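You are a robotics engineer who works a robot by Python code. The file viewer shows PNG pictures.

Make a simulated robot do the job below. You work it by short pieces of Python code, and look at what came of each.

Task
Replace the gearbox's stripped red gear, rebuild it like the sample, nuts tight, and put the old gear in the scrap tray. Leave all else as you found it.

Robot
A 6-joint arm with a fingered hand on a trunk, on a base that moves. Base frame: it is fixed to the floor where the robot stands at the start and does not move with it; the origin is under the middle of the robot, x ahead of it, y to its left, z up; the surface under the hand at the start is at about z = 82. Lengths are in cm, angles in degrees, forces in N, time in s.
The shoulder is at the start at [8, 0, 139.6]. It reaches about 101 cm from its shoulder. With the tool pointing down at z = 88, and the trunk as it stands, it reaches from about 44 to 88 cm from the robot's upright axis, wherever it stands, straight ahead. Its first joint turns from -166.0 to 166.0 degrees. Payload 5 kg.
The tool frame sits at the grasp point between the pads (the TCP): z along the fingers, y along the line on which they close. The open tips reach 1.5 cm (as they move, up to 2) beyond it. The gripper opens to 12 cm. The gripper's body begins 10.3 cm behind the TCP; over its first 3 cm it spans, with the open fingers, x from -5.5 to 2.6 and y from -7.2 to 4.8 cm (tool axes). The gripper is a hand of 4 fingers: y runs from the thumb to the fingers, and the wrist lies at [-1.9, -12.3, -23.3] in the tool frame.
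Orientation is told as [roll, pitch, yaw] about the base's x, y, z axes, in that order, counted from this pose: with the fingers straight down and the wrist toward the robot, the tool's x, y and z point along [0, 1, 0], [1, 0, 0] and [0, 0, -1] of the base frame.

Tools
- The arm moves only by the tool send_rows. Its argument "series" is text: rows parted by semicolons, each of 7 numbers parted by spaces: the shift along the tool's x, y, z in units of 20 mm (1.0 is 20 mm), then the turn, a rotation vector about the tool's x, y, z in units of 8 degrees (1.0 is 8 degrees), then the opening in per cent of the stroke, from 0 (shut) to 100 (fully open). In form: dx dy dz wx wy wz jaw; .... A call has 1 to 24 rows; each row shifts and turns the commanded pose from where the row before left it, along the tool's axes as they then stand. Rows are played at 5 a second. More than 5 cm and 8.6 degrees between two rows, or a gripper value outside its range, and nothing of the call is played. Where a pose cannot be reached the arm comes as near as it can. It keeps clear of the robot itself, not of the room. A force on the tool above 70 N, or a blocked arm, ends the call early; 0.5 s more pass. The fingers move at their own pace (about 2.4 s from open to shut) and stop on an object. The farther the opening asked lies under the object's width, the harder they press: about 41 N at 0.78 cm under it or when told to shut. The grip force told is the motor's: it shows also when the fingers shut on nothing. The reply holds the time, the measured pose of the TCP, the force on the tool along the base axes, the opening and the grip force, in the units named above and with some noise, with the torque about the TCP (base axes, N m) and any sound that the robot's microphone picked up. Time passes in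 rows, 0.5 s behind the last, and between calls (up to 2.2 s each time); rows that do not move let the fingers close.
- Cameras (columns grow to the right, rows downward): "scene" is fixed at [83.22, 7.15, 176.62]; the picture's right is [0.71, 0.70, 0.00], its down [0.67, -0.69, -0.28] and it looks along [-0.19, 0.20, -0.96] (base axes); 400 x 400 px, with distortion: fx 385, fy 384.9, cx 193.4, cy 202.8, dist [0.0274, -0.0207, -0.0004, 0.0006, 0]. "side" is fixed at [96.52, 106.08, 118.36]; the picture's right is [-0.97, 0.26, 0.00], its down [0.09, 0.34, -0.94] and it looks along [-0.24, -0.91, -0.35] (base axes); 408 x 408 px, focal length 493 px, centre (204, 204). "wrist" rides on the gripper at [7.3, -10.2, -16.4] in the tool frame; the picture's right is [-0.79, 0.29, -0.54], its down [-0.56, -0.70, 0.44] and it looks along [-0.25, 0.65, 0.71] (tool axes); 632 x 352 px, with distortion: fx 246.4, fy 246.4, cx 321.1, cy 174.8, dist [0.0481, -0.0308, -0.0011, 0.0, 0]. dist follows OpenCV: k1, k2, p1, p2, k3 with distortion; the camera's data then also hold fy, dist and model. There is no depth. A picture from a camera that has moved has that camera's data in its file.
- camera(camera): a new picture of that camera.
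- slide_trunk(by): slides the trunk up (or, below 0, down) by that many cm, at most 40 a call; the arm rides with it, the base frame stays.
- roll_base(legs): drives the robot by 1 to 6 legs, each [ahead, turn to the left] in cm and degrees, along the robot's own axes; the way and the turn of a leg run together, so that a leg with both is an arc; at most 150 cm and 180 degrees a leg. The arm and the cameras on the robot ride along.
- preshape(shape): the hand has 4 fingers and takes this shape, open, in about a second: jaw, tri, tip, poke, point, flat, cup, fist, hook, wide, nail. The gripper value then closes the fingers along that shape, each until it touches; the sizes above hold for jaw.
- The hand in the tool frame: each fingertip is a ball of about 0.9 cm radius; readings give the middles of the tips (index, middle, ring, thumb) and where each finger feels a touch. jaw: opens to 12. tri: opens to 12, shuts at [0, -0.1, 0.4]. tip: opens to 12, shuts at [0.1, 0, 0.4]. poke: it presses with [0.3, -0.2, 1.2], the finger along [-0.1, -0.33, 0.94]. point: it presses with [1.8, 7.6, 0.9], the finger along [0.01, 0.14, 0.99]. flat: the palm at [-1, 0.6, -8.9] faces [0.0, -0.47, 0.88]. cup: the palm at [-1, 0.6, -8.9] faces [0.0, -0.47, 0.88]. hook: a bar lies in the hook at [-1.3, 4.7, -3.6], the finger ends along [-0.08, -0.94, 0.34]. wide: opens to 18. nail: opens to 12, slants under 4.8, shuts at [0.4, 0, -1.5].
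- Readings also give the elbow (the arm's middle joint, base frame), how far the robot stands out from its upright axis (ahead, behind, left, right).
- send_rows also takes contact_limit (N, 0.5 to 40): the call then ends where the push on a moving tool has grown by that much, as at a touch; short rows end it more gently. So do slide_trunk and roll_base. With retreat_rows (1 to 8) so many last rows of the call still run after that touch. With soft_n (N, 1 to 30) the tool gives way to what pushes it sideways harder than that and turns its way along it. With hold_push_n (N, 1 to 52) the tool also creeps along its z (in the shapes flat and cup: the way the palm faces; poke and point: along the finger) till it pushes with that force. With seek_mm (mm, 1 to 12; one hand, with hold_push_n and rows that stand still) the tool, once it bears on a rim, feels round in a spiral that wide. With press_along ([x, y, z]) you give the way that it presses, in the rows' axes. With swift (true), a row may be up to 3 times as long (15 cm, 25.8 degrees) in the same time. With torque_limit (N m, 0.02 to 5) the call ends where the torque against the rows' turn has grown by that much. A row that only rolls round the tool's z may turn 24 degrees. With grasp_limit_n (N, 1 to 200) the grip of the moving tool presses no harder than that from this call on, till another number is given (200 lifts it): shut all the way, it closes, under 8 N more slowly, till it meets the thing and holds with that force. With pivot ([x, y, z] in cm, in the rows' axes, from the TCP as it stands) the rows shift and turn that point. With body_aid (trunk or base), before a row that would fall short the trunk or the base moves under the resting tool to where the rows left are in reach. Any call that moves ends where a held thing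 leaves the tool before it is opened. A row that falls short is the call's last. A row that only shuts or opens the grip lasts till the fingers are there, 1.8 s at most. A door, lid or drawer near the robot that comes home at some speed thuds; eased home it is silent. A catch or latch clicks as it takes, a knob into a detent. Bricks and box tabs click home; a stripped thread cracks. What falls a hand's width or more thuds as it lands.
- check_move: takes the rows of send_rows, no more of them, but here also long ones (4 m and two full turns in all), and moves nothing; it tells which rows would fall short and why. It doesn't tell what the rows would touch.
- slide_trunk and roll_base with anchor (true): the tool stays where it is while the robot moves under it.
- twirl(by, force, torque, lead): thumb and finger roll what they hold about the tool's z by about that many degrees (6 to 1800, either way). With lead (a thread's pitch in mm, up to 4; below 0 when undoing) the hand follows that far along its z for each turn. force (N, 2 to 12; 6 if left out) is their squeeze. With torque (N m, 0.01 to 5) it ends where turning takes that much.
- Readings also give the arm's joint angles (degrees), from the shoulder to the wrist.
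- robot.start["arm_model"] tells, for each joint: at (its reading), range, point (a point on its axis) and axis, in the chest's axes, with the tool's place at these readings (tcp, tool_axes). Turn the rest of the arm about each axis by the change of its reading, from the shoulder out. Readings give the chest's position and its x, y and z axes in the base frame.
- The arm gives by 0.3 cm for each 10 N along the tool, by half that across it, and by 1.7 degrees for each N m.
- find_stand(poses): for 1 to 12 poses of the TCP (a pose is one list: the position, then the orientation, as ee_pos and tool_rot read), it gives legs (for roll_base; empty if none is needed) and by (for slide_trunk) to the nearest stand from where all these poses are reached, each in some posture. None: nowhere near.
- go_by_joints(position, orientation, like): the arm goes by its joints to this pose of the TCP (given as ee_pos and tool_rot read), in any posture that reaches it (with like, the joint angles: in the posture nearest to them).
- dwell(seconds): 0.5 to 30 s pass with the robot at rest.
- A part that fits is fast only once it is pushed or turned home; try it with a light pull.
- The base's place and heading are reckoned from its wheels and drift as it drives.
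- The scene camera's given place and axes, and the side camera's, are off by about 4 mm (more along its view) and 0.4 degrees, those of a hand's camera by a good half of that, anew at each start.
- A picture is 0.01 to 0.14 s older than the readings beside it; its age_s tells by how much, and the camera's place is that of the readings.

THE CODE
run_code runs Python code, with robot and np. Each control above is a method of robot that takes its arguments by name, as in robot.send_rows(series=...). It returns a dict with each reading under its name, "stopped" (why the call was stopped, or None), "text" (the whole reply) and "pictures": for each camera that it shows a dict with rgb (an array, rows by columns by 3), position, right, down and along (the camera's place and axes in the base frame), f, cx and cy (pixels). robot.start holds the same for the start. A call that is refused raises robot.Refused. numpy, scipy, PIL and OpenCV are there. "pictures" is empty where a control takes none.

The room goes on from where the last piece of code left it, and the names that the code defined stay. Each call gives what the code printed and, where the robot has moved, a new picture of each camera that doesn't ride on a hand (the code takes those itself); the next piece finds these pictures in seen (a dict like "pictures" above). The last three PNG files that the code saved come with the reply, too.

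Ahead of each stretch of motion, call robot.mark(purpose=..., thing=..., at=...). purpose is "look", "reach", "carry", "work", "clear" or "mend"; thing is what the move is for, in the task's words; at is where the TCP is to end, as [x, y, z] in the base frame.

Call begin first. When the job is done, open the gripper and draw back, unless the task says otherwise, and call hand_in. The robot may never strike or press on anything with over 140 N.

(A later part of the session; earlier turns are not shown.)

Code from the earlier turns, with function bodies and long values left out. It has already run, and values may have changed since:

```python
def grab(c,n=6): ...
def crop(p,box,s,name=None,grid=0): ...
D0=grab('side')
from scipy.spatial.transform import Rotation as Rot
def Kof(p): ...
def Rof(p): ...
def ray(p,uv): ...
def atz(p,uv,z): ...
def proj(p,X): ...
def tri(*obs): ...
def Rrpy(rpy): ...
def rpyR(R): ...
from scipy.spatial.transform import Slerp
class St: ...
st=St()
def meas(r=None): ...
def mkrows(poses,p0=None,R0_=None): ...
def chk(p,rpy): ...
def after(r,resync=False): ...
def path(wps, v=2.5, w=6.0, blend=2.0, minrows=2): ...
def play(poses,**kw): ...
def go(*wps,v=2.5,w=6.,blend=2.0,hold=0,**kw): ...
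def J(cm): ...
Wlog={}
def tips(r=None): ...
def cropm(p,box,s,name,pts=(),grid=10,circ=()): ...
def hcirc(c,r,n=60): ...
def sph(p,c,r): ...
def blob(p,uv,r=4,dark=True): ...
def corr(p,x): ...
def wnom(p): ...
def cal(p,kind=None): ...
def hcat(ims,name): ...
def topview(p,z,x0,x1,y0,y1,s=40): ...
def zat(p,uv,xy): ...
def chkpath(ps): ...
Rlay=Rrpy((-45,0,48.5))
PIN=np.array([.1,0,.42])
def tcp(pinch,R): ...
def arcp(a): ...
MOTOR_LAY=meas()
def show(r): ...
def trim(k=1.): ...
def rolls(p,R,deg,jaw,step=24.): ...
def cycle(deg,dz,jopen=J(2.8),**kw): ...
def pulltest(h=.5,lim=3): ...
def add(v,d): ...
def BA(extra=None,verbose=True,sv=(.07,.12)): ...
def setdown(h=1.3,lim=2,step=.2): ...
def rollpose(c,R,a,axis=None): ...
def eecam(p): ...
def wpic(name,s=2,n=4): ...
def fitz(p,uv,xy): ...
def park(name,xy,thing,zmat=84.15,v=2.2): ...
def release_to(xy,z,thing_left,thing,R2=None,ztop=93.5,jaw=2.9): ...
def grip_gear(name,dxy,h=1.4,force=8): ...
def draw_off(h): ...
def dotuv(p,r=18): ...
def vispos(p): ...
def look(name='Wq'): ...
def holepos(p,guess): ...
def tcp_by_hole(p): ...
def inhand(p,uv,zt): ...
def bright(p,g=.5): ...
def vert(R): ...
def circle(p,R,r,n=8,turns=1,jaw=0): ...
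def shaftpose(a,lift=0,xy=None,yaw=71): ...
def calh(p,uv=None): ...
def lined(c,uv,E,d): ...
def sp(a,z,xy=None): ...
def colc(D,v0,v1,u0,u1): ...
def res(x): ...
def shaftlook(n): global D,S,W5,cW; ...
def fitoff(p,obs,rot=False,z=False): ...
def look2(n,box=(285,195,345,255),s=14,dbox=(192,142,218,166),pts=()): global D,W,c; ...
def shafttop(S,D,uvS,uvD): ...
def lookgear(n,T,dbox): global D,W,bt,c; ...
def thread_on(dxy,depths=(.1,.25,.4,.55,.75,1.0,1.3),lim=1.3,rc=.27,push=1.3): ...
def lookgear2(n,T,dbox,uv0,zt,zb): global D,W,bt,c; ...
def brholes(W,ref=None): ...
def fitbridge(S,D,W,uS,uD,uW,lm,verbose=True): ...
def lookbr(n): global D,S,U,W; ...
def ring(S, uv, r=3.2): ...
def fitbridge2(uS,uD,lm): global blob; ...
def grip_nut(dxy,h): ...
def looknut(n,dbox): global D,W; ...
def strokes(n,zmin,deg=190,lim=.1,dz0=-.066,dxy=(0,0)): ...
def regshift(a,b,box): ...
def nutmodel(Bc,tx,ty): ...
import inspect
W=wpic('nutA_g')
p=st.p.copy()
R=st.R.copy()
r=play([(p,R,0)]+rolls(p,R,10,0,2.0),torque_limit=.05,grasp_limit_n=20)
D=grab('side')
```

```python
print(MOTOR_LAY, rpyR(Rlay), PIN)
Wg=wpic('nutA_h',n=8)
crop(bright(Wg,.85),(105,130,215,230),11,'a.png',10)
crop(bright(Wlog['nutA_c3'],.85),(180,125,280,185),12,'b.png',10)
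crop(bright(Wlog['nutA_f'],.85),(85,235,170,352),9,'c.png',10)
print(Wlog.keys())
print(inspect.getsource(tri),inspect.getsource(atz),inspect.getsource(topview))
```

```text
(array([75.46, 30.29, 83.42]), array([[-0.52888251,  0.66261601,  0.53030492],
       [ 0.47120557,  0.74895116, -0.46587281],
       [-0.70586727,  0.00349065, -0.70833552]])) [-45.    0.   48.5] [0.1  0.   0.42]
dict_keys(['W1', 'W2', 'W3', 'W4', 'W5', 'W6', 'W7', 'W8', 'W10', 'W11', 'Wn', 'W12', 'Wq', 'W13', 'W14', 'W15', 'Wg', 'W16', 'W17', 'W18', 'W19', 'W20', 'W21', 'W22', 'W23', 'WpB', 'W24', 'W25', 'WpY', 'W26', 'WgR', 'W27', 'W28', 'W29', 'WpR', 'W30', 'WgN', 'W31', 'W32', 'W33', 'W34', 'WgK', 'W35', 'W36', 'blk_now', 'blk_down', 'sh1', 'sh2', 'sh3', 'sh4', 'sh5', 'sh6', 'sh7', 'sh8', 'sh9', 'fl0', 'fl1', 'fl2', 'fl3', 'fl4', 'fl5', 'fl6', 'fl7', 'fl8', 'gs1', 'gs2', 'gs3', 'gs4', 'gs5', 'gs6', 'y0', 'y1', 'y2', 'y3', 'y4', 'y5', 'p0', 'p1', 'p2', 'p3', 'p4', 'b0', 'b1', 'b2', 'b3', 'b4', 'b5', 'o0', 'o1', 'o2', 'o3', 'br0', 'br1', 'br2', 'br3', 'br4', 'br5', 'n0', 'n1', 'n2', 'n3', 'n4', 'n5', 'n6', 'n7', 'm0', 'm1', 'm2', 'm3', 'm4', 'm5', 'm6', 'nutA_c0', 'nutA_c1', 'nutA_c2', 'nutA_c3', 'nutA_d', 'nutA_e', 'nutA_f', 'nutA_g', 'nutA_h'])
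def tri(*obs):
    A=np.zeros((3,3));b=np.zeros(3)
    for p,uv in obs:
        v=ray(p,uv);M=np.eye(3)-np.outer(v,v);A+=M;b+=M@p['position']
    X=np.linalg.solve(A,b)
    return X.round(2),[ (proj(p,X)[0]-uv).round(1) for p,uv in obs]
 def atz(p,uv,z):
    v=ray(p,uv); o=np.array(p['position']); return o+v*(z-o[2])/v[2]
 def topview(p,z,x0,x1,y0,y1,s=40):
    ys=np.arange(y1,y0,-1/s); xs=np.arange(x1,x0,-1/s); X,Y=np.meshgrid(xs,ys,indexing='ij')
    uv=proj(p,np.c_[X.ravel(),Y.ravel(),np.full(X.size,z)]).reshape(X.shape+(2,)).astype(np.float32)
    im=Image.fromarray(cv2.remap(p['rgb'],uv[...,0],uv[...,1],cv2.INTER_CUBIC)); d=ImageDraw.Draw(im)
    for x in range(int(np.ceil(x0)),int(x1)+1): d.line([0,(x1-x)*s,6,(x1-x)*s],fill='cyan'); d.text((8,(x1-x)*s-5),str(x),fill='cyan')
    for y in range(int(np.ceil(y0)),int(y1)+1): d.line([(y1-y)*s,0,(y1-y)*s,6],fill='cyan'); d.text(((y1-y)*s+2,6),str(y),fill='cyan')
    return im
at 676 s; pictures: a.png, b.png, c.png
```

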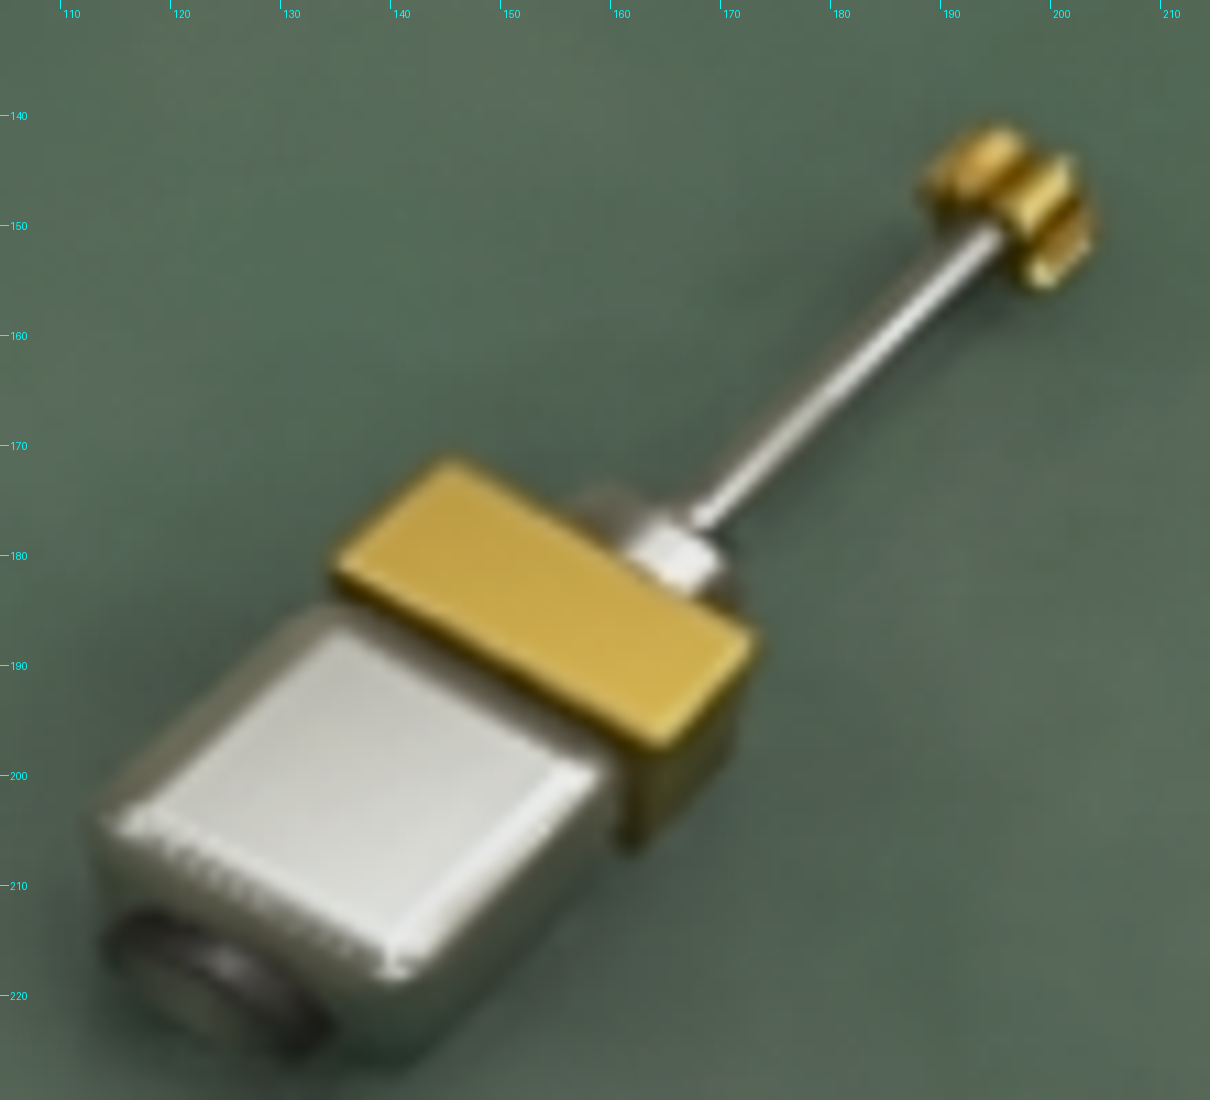

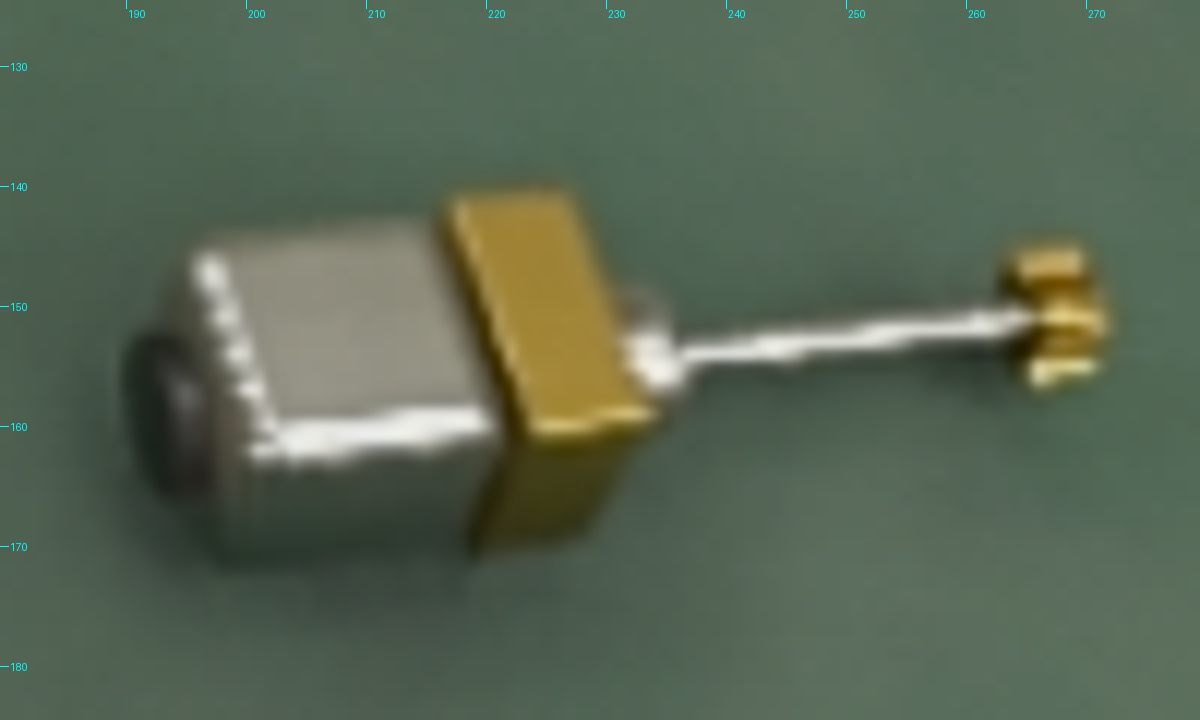

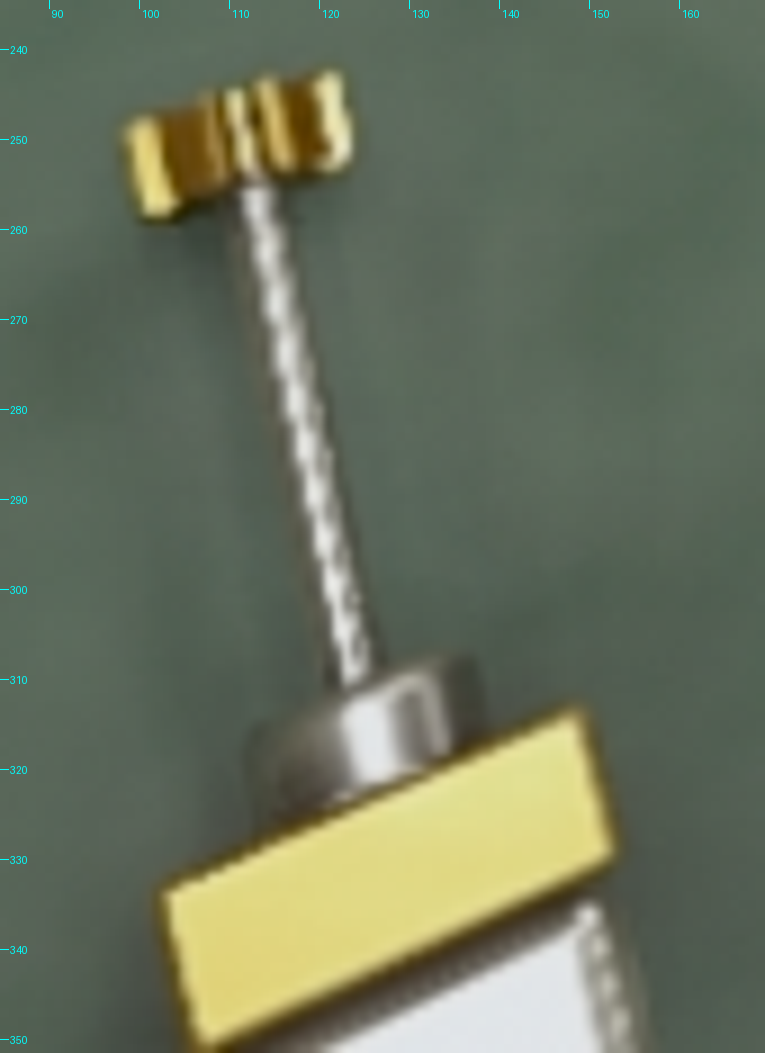

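```python
Wc=Wlog['nutA_c3']; Wf=Wlog['nutA_f']
cs={k:cal(w) for k,w in (('h',Wg),('c',Wc),('f',Wf))}
pts={'A':{'h':(134.5,181),'c':(216.7,141),'f':(106.5,351)},'B':{'h':(145.5,171),'c':(226.5,140.3),'f':(102.3,333.5)},
'C':{'h':(173.5,187.5),'c':(234.3,159),'f':(149,313)},'D':{'h':(164.5,197.5),'c':(223.8,160.6),'f':(153,329.7)},
'Db':{'h':(162,207.3),'c':(218.8,171)},'pin':{'h':(196.2,148.5),'c':(267.0,151.0),'f':(111,250.5)},'cap':{'h':(122.5,220),'c':(192.5,159.5)}}
MP={}
for k,o in pts.items():
    X,res=tri(*[(cs[c],np.array(uv)) for c,uv in o.items()]); MP[k]=X; print(k,X,res)
print(np.linalg.norm(MP['A']-MP['D']),np.linalg.norm(MP['B']-MP['C']),np.linalg.norm(MP['A']-MP['B']),np.linalg.norm(MP['C']-MP['D']))
bc=np.mean([MP[k] for k in 'ABCD'],0); d=MP['pin']-MP['cap']; print(bc,d,np.degrees(np.arctan2(d[1],d[0])),np.linalg.norm(d))
hcat([topview(cs['h'],84.3,72,84,23,34,50),topview(cs['c'],84.3,72,84,23,34,50)],'a.png')
```

```text
A [77.52 29.71 84.6 ] [array([-0.1, -0.5]), array([0.7, 0.7]), array([-0.7,  1.9])]
B [78.34 28.98 84.68] [array([-0.5, -0.1]), array([0.8, 0.4]), array([-0.5,  1.3])]
C [76.71 27.08 84.71] [array([ 0.1, -0.4]), array([0.3, 0.4]), array([-0.4,  1. ])]
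D [75.86 27.81 84.62] [array([-0.4, -0.2]), array([0.7, 0.4]), array([-0.3,  1.1])]
Db [75.88 27.81 82.18] [array([-0.3,  0.3]), array([ 0.3, -0.1])]
pin [81.49 24.57 83.46] [array([0.1, 0. ]), array([0.5, 0.2]), array([-0.7,  1. ])]
cap [74.74 30.55 83.23] [array([-0.2,  0.2]), array([ 0.2, -0. ])]
2.5230933395338346 2.503557468883037 1.1007724560507566 1.124055158788922
[77.1075 28.395  84.6525] [ 6.75 -5.98  0.23] -41.53856529783219 9.020853618145015
at 676 s; pictures: a.png
```

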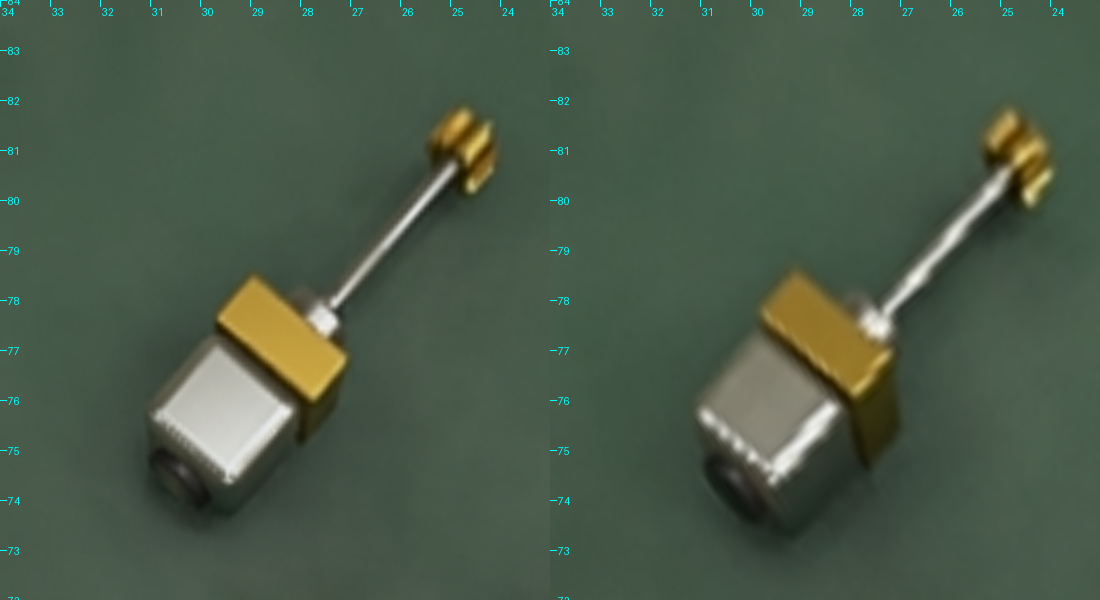

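```python
ax=np.array([np.cos(np.radians(-41.3)),np.sin(np.radians(-41.3)),0])
Mp=np.array([77.11,28.40,83.38])-1.72*ax; Rm=Rrpy([-45,0,48.7]); Tm=tcp(Mp,Rm); print(Mp,Tm)
p=st.p.copy(); R=st.R.copy()
pre=Tm+[-1.0,.9,7.5]
ps=[(p,R,J(3.6))]+path([((p[0],p[1],96.5),R,J(3.6)),((72.5,25,96.),Rrpy([-25,0,15]),J(3.6)),(pre,Rm,J(3.6))],v=2.5,w=7.5,blend=2.5)
print(len(ps),chkpath(ps))
Rv=Rrpy([45,0,-1.3]); Hh=np.array([69.52,13.2,0])-np.array([-.15,.5,0])
print(robot.check_move(series=mkrows([(np.array([p[0],p[1],96.5]),R,30),(pre,Rm,30),(Tm,Rm,30),(Tm+[0,0,10],Rm,0),(np.array([72,21,102.]),Rrpy([0,0,24]),0),(tcp(Hh+[0,0,99],Rv),Rv,0),(tcp(Hh+[0,0,92],Rv),Rv,0)]))['text'])
```

```text
[75.81782569 29.53520287 83.38      ] [75.64783402 29.6845442  83.74769553]
18 every row is in reach
every row is in reach
fingertips at the last pose, as now bent (base frame): [[71.0, 13.4, 92.8], [71.1, 11.8, 91.0], [68.8, 4.5, 95.4], [67.5, 12.5, 92.0]]
at 676 s; pictures: scene, side
```

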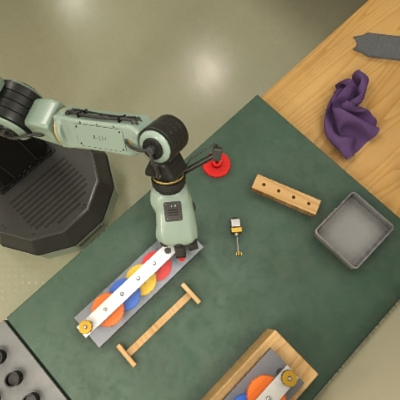

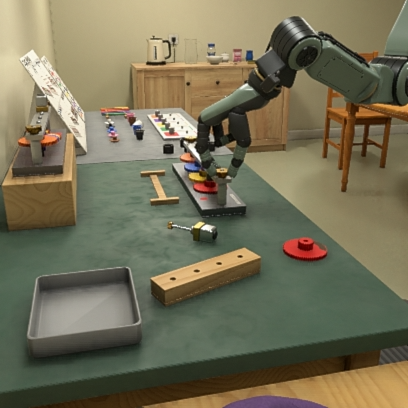

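```python
robot.mark(purpose='clear',thing='nut',at=[69.8,18.0,96.5])
r=play([(p,R,J(3.6))])
robot.mark(purpose='reach',thing='motor',at=[float(x) for x in Tm.round(1)])
r=play(path([((p[0],p[1],96.5),R,J(3.6)),((72.5,25,96.),Rrpy([-25,0,15]),J(3.6)),(pre,Rm,J(5))],v=2.5,w=7.5,blend=2.5))
after(robot.preshape(shape='tip')); st.jaw=100
r=go((Tm+[0,0,2.6],Rm,J(4.2)),v=.7)
print(r['fingertips'])
W=wpic('mo1'); D=grab('side'); crop(D,(150,190,250,260),12,'d.png',10)
```

```text
time_s 677.6 | ee_pos [69.87, 18.02, 91.19] | tool_rot [0.7, -0.4, -40.6] | contact_force [0.5, 1.2, -0.5] | mean force [0.25, -0.45, 0.23] | torque [-0.01, -0.01, 0.0] | grip_width 3.73 | finger_force 0.0 | res [ 0.02  0.01 -0.01] | STOP: None
time_s 681.5 | ee_pos [74.67, 30.44, 91.32] | tool_rot [-45.1, -0.1, 48.4] | contact_force [0.3, -0.7, 0.1] | torque [-0.01, -0.02, 0.01] | grip_width 5.02 | finger_force 0.0 | res [ 0.02 -0.14  0.07] | STOP: None
time_s 682.4 | ee_pos [74.68, 30.44, 91.33] | tool_rot [-45.0, -0.2, 48.2] | contact_force [0.0, -0.1, -0.6] | torque [0.01, 0.01, 0.0] | grip_width 11.91 | finger_force 0.1 | res [ 0.03 -0.14  0.08] | STOP: None
time_s 684.7 | ee_pos [75.7, 29.7, 86.42] | tool_rot [-45.0, -0.2, 48.2] | contact_force [-0.4, -0.6, 0.3] | torque [0.03, -0.01, 0.0] | grip_width 4.33 | finger_force 3.9 | res [0.05 0.02 0.07] | STOP: None
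[[0.13, 2.78, 0.4], [-1.15, -0.4, -5.65], [-3.34, -0.78, -6.62], [-0.05, -2.98, 0.3]]
at 685 s; pictures: scene, side, w.png, d.png
```

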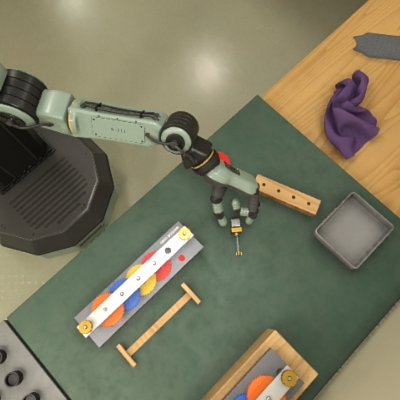

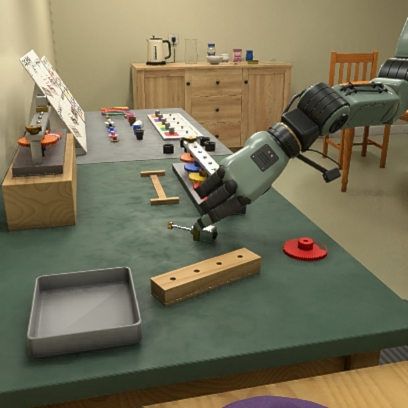

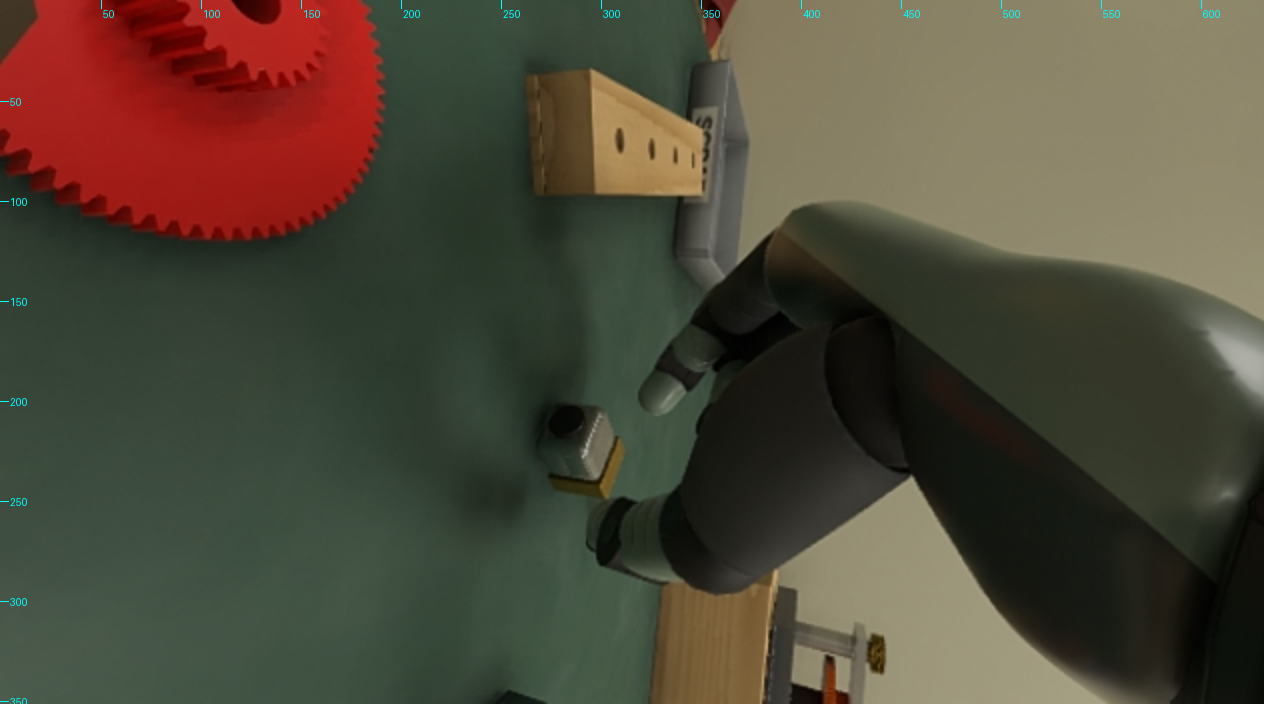

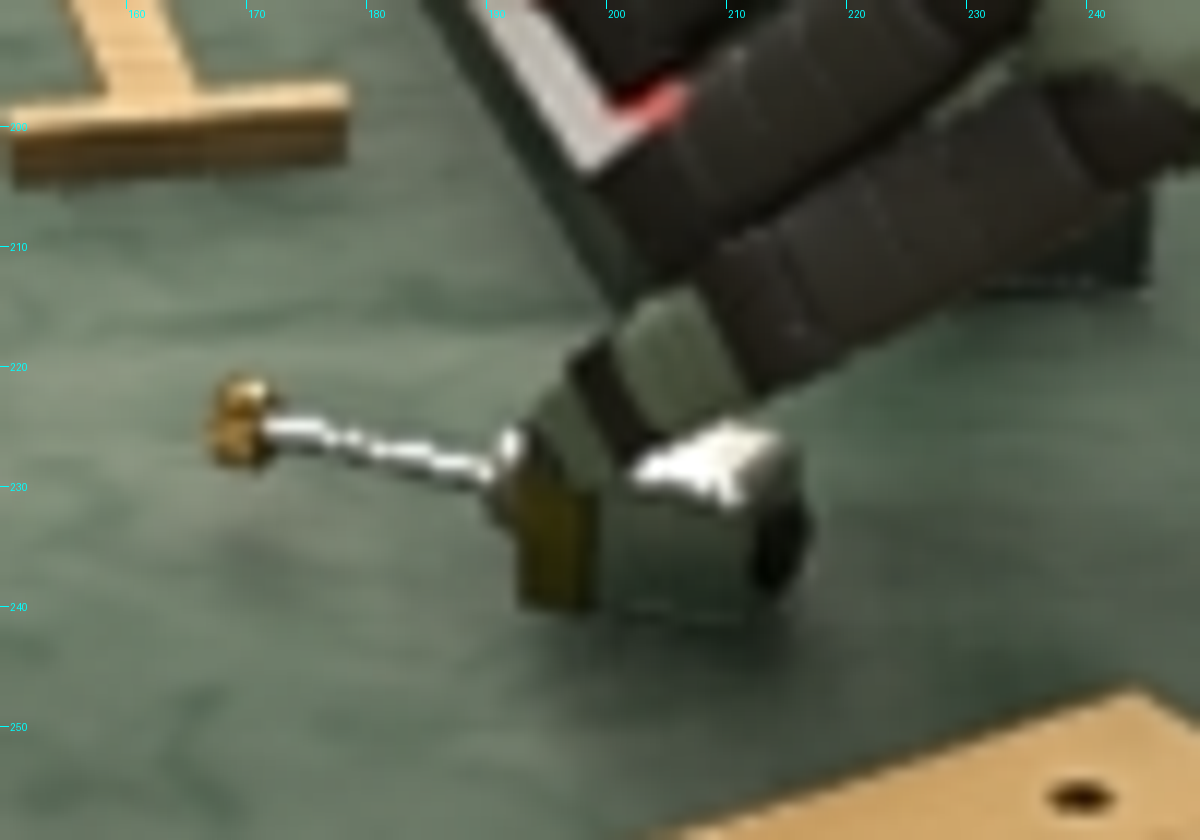

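```python
def motormodel(pinch,a,side,s0=0.):
    # a: unit axis toward the pinion, side: pinch axis; distances along a from the pinch (can centre)
    a=np.array(a,float); a/=np.linalg.norm(a); s=np.array(side,float); s=s-a*(s@a); s/=np.linalg.norm(s); u=np.cross(a,s); P=np.array(pinch,float)+a*s0
    sq=lambda t,h:np.array([P+a*t+s*i*h+u*j*h for i,j in((1,1),(1,-1),(-1,-1),(-1,1),(1,1))])
    t=np.linspace(0,2*np.pi,40); ci=lambda d,r:P+a*d+r*(np.outer(np.cos(t),s)+np.outer(np.sin(t),u))
    return [sq(1.17,1.25),sq(2.27,1.25),ci(-1.48,.7),ci(2.95,.72),ci(7.27,.68),ci(7.8,.68),np.array([P+a*2.95,P+a*7.27])]
c=cal(W); side=np.array([-ax[1],ax[0],0]); axm=ax+[0,0,.02]
cropm({**c,'rgb':bright(W,.75)['rgb']},(255,180,355,280),11,'a.png',circ=motormodel(Mp,axm,side),pts=[Mp])
print(c['position'])
```

```text
[56.42608084 33.00575205 92.52097692]
at 685 s; pictures: a.png
```

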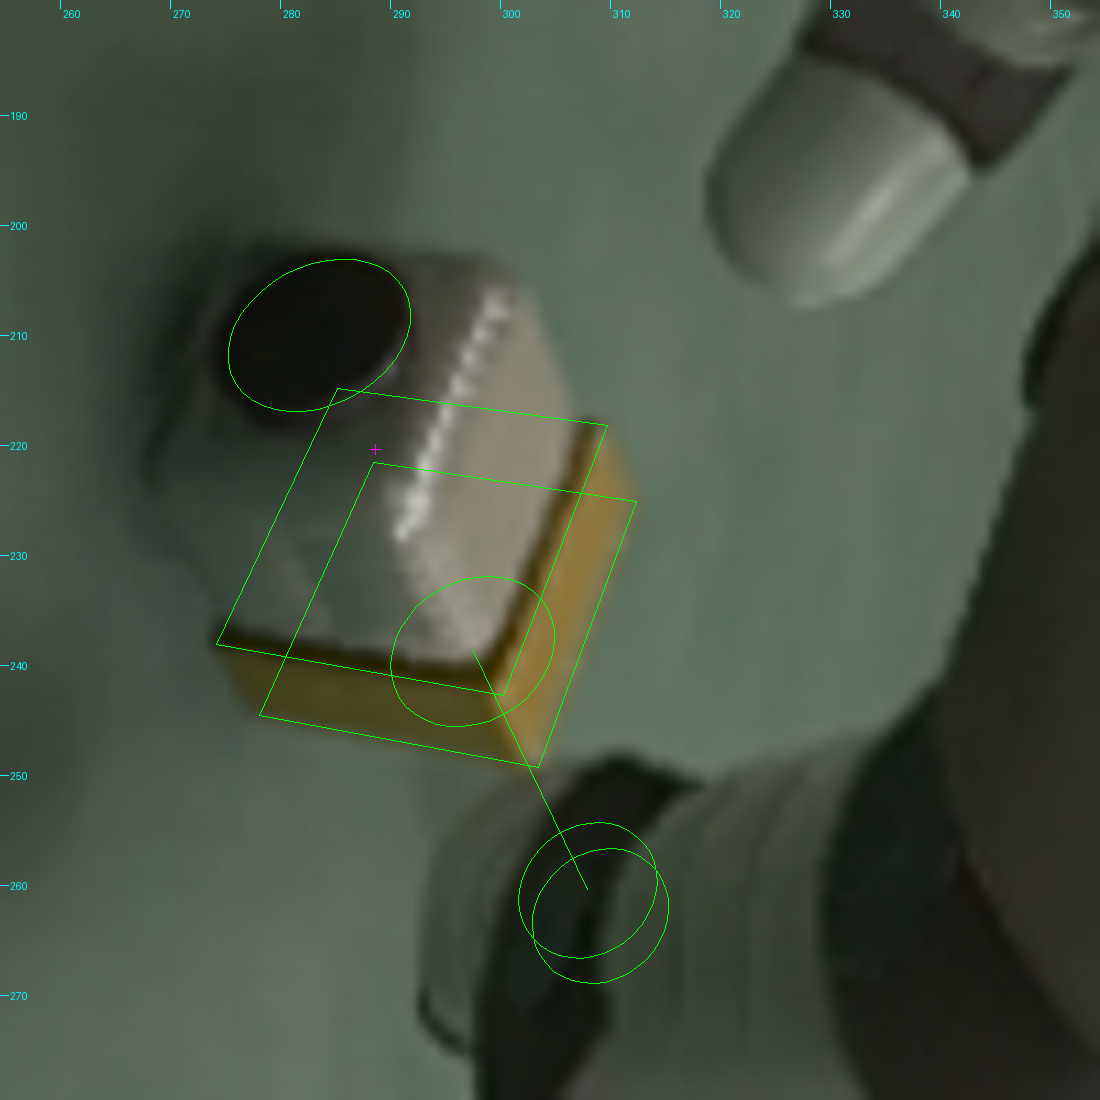

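```python
T1=Tm+[-.03,0,-.12]
r=play([(np.r_[T1[:2],z],Rm,J(3.9)) for z in (85.8,85.0,84.4,84.0,83.8,T1[2])],contact_limit=3)
if not r['stopped']:
    r=play([(T1,Rm,0)]*3,grasp_limit_n=18); print(r['fingertips'],r.get('touch'))
W=wpic('mo2'); c=cal(W); D=grab('side'); crop(D,(150,190,250,260),12,'d.png',10)
cropm({**c,'rgb':bright(W,.75)['rgb']},(275,180,375,290),10,'a.png',circ=motormodel(Mp-[0,0,.05],axm,side),pts=[Mp])
```

```text
time_s 686.4 | ee_pos [75.73, 29.72, 83.79] | tool_rot [-45.0, -0.2, 48.2] | contact_force [-0.2, 0.2, 0.0] | torque [-0.02, -0.03, 0.02] | grip_width 3.98 | finger_force 0.0 | res [0.11 0.04 0.16] | STOP: None
time_s 688.5 | ee_pos [75.72, 29.73, 83.8] | tool_rot [-45.0, -0.2, 48.2] | contact_force [-0.4, -0.2, -0.2] | mean force [0.13, 0.0, -0.23] | torque [0.04, -0.01, -0.02] | grip_width 2.17 | finger_force 18.3 | touch [[0.12, 0.93, 0.53], None, None, [0.0, -1.52, 0.37]] | res [0.1  0.05 0.17] | STOP: None
[[0.21, 1.58, 0.46], [-1.07, -0.51, -6.79], [-3.22, -0.68, -7.54], [-0.02, -2.17, 0.25]] [[0.12, 0.93, 0.53], None, None, [0.0, -1.52, 0.37]]
at 688 s; pictures: scene, side, w.png, d.png, a.png
```

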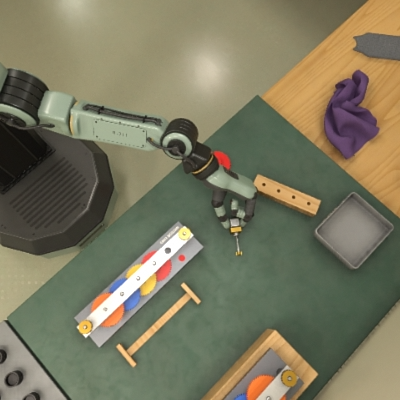

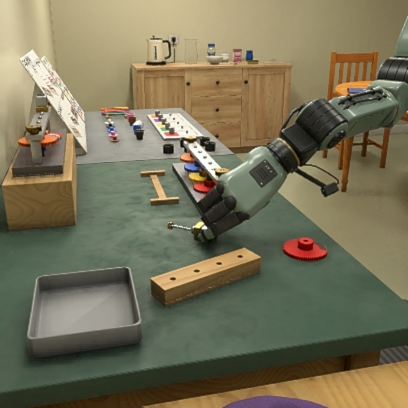

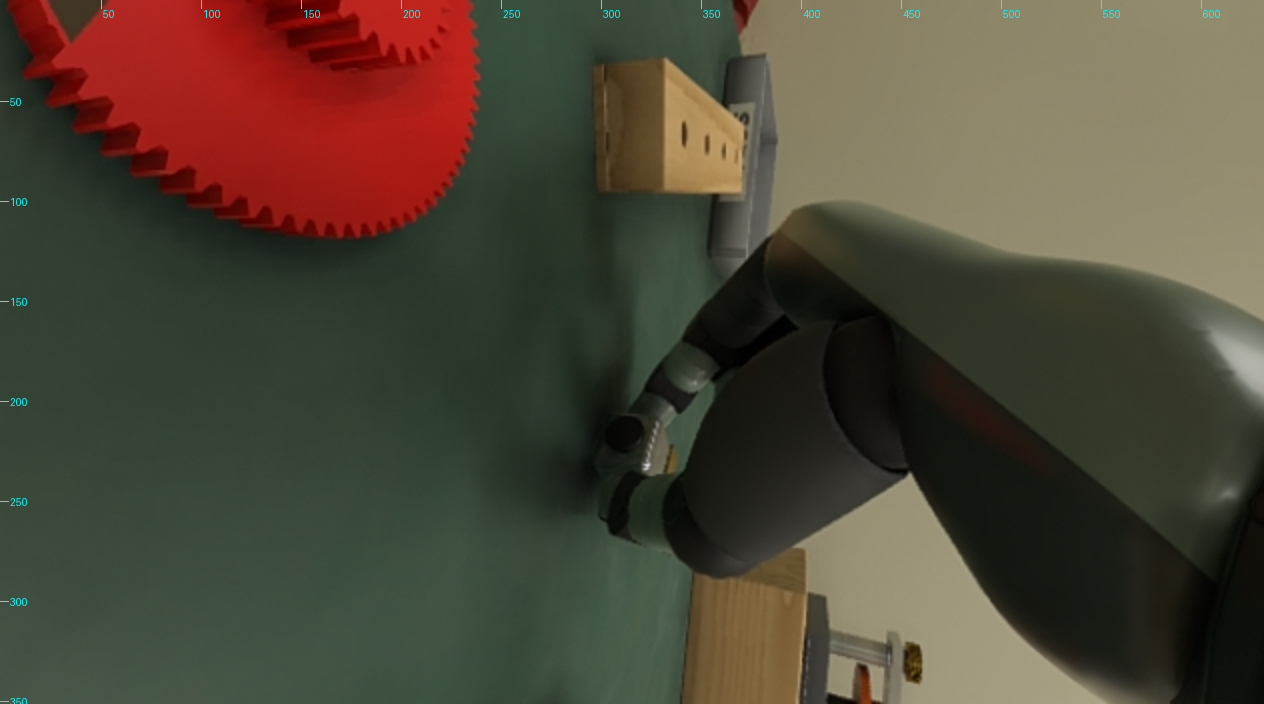

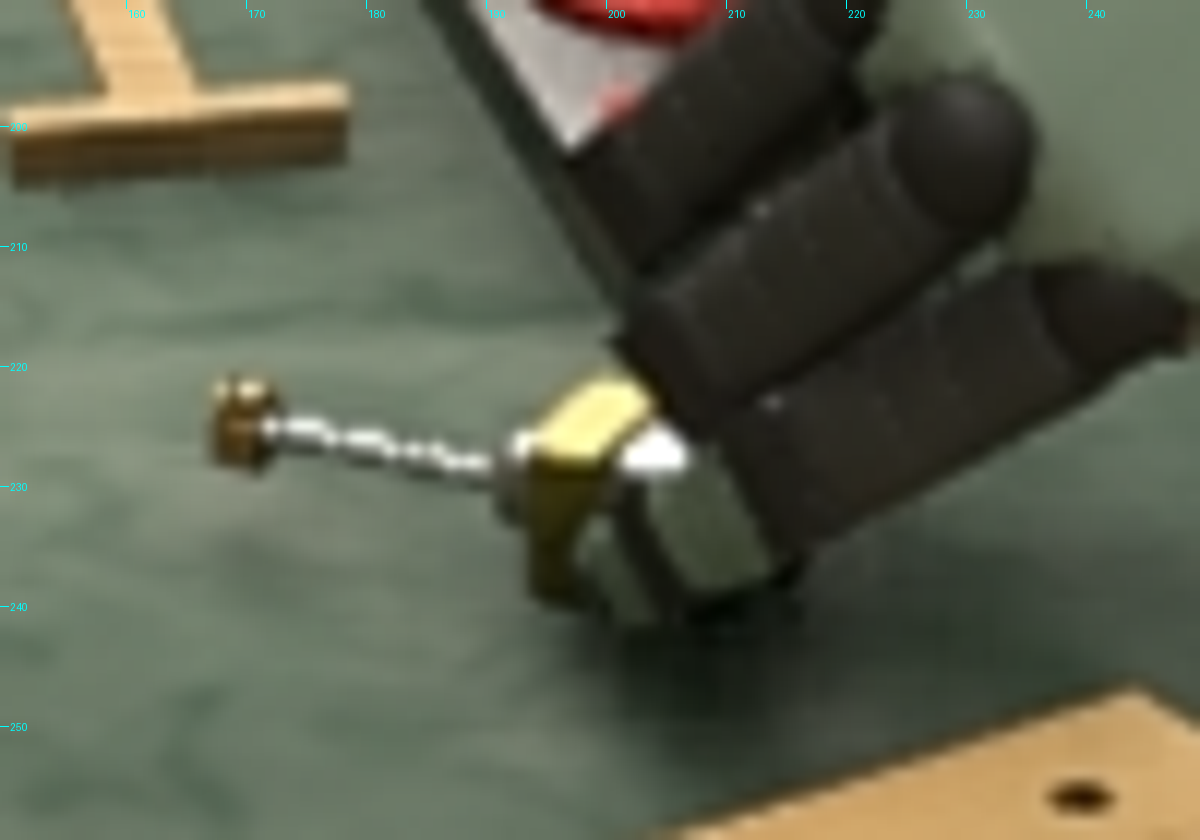

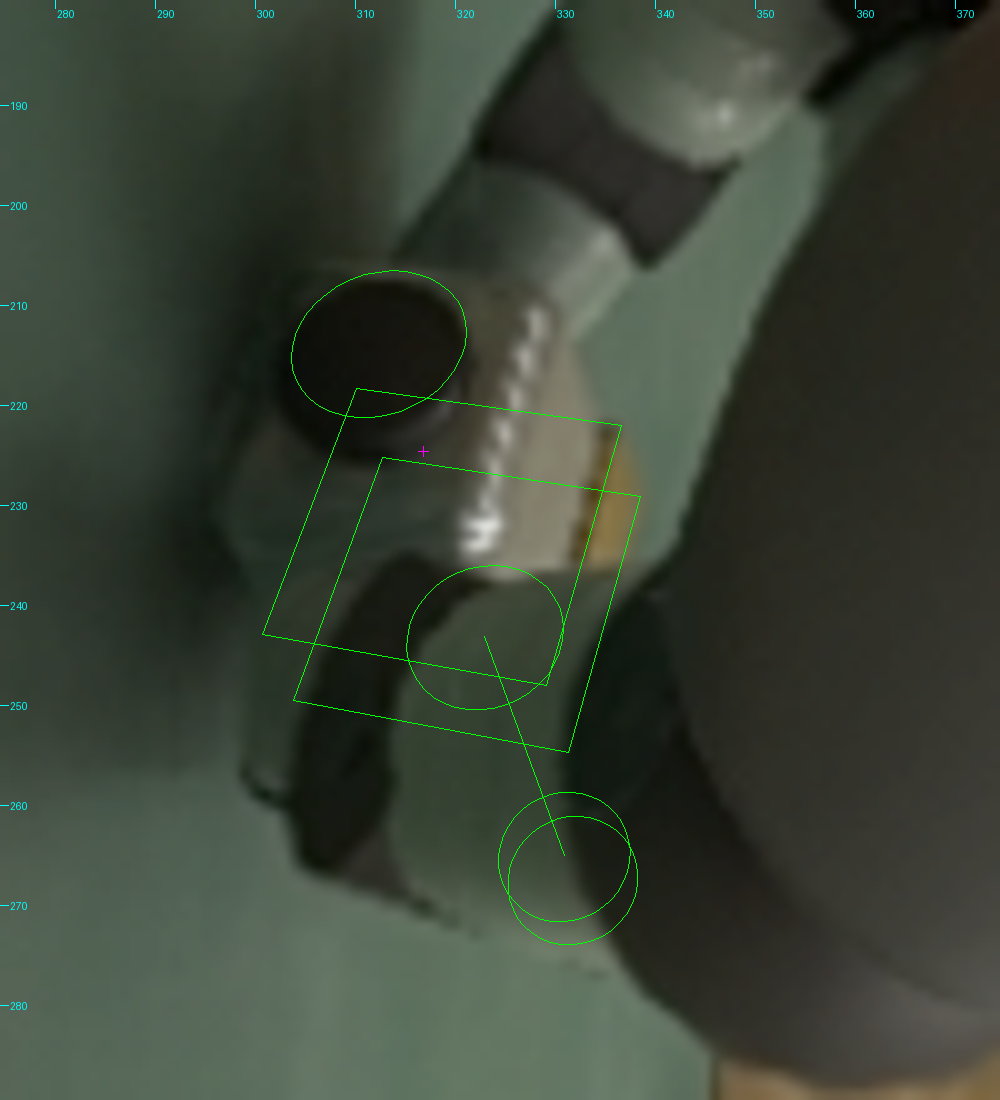

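```python
PM=np.array([.07,-.28,.44]); AM=Rm.T@axm/np.linalg.norm(axm); print(AM)
def mt(pinch,R): return np.array(pinch,float)-R@PM
Rv=Rrpy([44,0,-1.3]); print(Rv@AM)
Hh=np.array([69.52+.15,13.2-.5,0])
Rmid=Slerp([0,1],Rot.from_matrix([Rm,Rv]))
ps=path([(T1+[0,0,4],Rm,0),(np.array([74,25,97.]),Rmid(.45).as_matrix(),0),(mt(Hh+[.3,1.5,101.5],Rv),Rmid(.95).as_matrix(),0),(mt(Hh+[0,0,99.0],Rv),Rv,0)],v=1.8,w=5.5,blend=2.5)
print(len(ps),chkpath(ps))
for q,Q,j in ps[::2]: print((q+Q@(PM+AM*7.8)).round(1),end=' ')
robot.mark(purpose='carry',thing='motor',at=[float(x) for x in mt(Hh+[0,0,92.0],Rv).round(1)])
r=play(ps); print(r['fingertips'],r.get('touch'))
W=wpic('mo3'); D=grab('side'); S=grab('scene'); crop(D,(180,90,250,190),11,'d.png',10); crop(S,(140,210,220,290),12,'s.png',10)
```

```text
[-7.21104710e-01  1.12110106e-16  6.92826094e-01]
[-8.49456256e-04 -3.74322355e-02 -9.99298807e-01]
23 every row is in reach
[81.5 24.2 84. ] [81.4 24.  87. ] [80.7 22.8 88.3] [79.7 21.6 89.3] [78.6 20.7 90.4] [77.5 19.8 91.4] [76.  18.4 91.8] [74.4 16.8 92. ] [72.8 15.4 92.4] [71.3 14.2 93.1] [70.1 13.  92.7] [69.7 12.4 91.2] time_s 693.5 | ee_pos [69.97, 12.48, 99.18] | tool_rot [44.2, 0.0, -1.6] | contact_force [-0.2, 0.2, -1.9] | torque [0.01, -0.01, 0.03] | grip_width 2.07 | finger_force 18.0 | touch [[0.05, 1.06, 0.48], None, None, [0.09, -1.39, 0.32]] | res [ 0.03  0.14 -0.09] | STOP: None
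[[0.2, 1.67, 0.47], [-1.07, -0.33, -6.83], [-3.36, -0.58, -7.83], [0.13, -2.16, 0.22]] [[0.05, 1.06, 0.48], None, None, [0.09, -1.39, 0.32]]
at 693 s; pictures: scene, side, w.png, d.png, s.png
```

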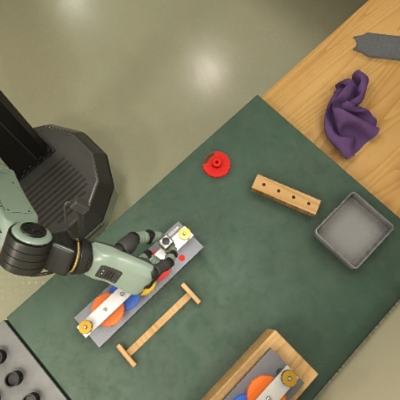

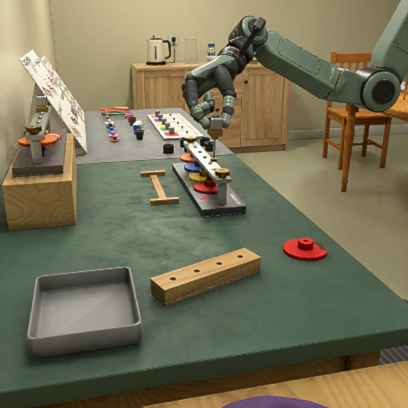

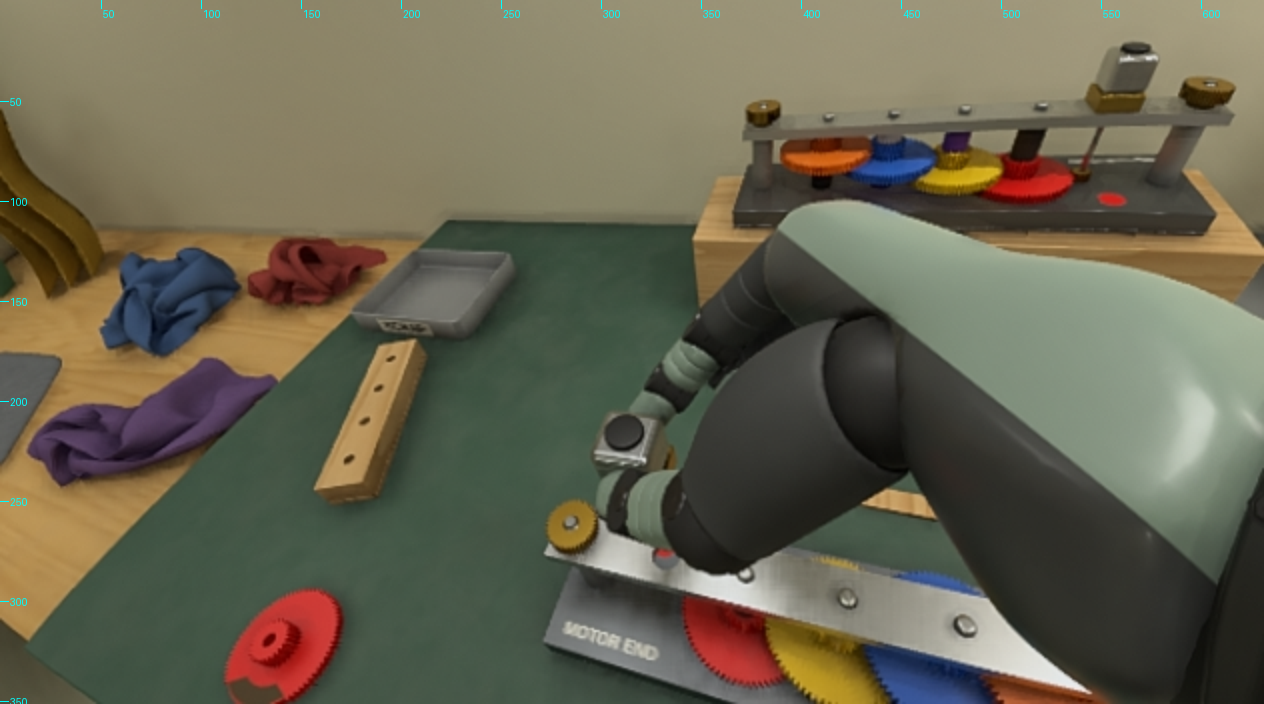

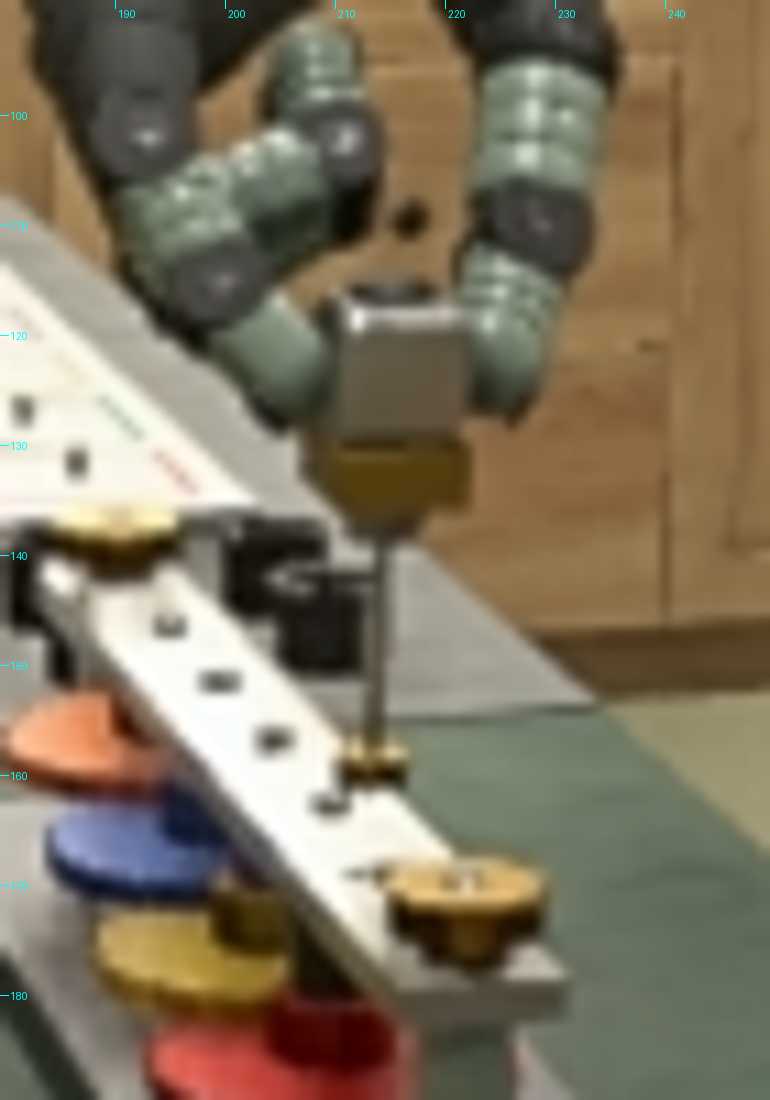

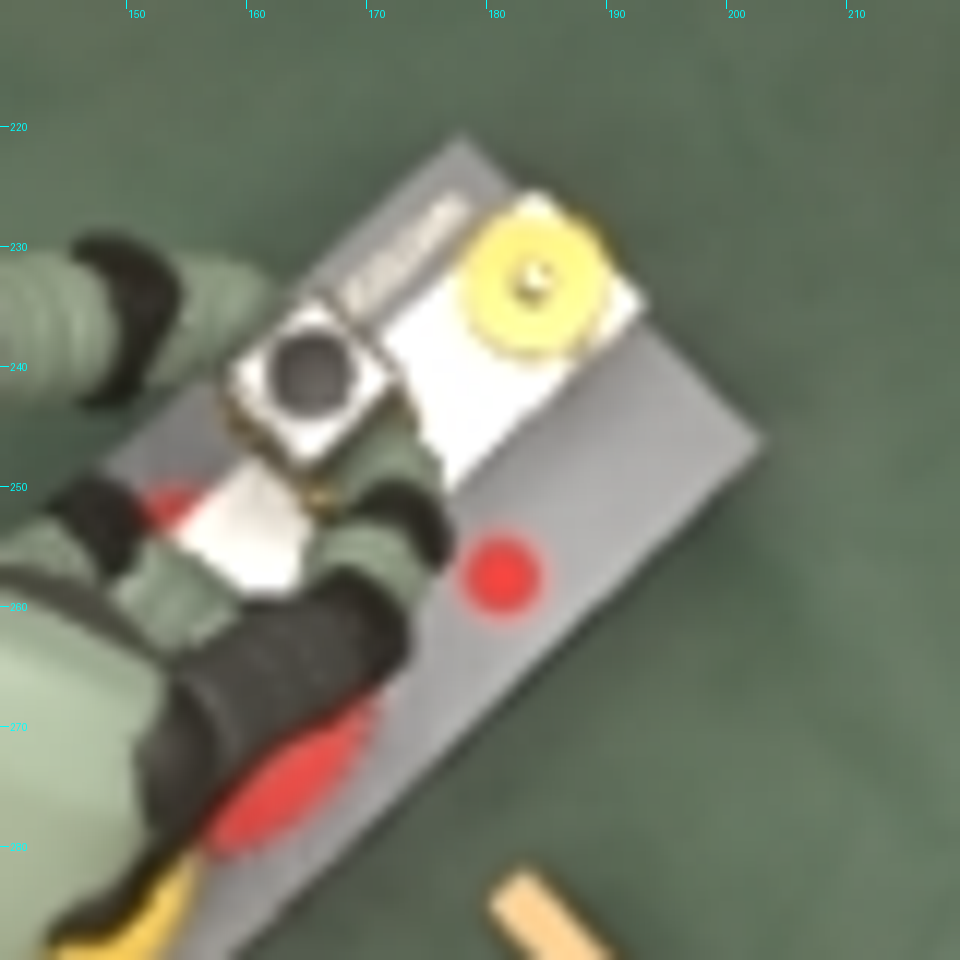

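```python
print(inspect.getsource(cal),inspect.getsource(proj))
S=grab('scene',16); D=grab('side',16); W=wpic('mo3',n=10)
e,Re=W['ee']; print(e,rpyR(Re))
crop(S,(154,230,178,258),40,'s.png',2)
crop(D,(202,110,228,175),20,'d.png',5)
crop(bright(W,.8),(265,195,385,300),10,'a.png',10)
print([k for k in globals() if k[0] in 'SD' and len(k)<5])
```

```text
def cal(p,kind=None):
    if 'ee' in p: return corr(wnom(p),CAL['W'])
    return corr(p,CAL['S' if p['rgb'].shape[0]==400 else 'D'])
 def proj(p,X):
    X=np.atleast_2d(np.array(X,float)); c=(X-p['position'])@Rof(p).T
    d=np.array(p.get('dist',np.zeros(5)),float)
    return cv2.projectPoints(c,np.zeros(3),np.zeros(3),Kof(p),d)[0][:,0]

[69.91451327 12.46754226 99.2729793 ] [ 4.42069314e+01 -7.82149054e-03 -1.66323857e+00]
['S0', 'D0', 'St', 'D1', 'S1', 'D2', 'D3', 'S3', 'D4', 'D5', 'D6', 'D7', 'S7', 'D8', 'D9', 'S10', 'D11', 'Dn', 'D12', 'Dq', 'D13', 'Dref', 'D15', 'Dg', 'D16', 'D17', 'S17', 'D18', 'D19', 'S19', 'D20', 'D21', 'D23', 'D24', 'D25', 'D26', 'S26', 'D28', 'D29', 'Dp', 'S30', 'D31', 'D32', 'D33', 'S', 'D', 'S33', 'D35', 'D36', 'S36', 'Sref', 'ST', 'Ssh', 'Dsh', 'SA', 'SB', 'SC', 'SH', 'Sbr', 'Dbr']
at 693 s; pictures: s.png, d.png, a.png
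```

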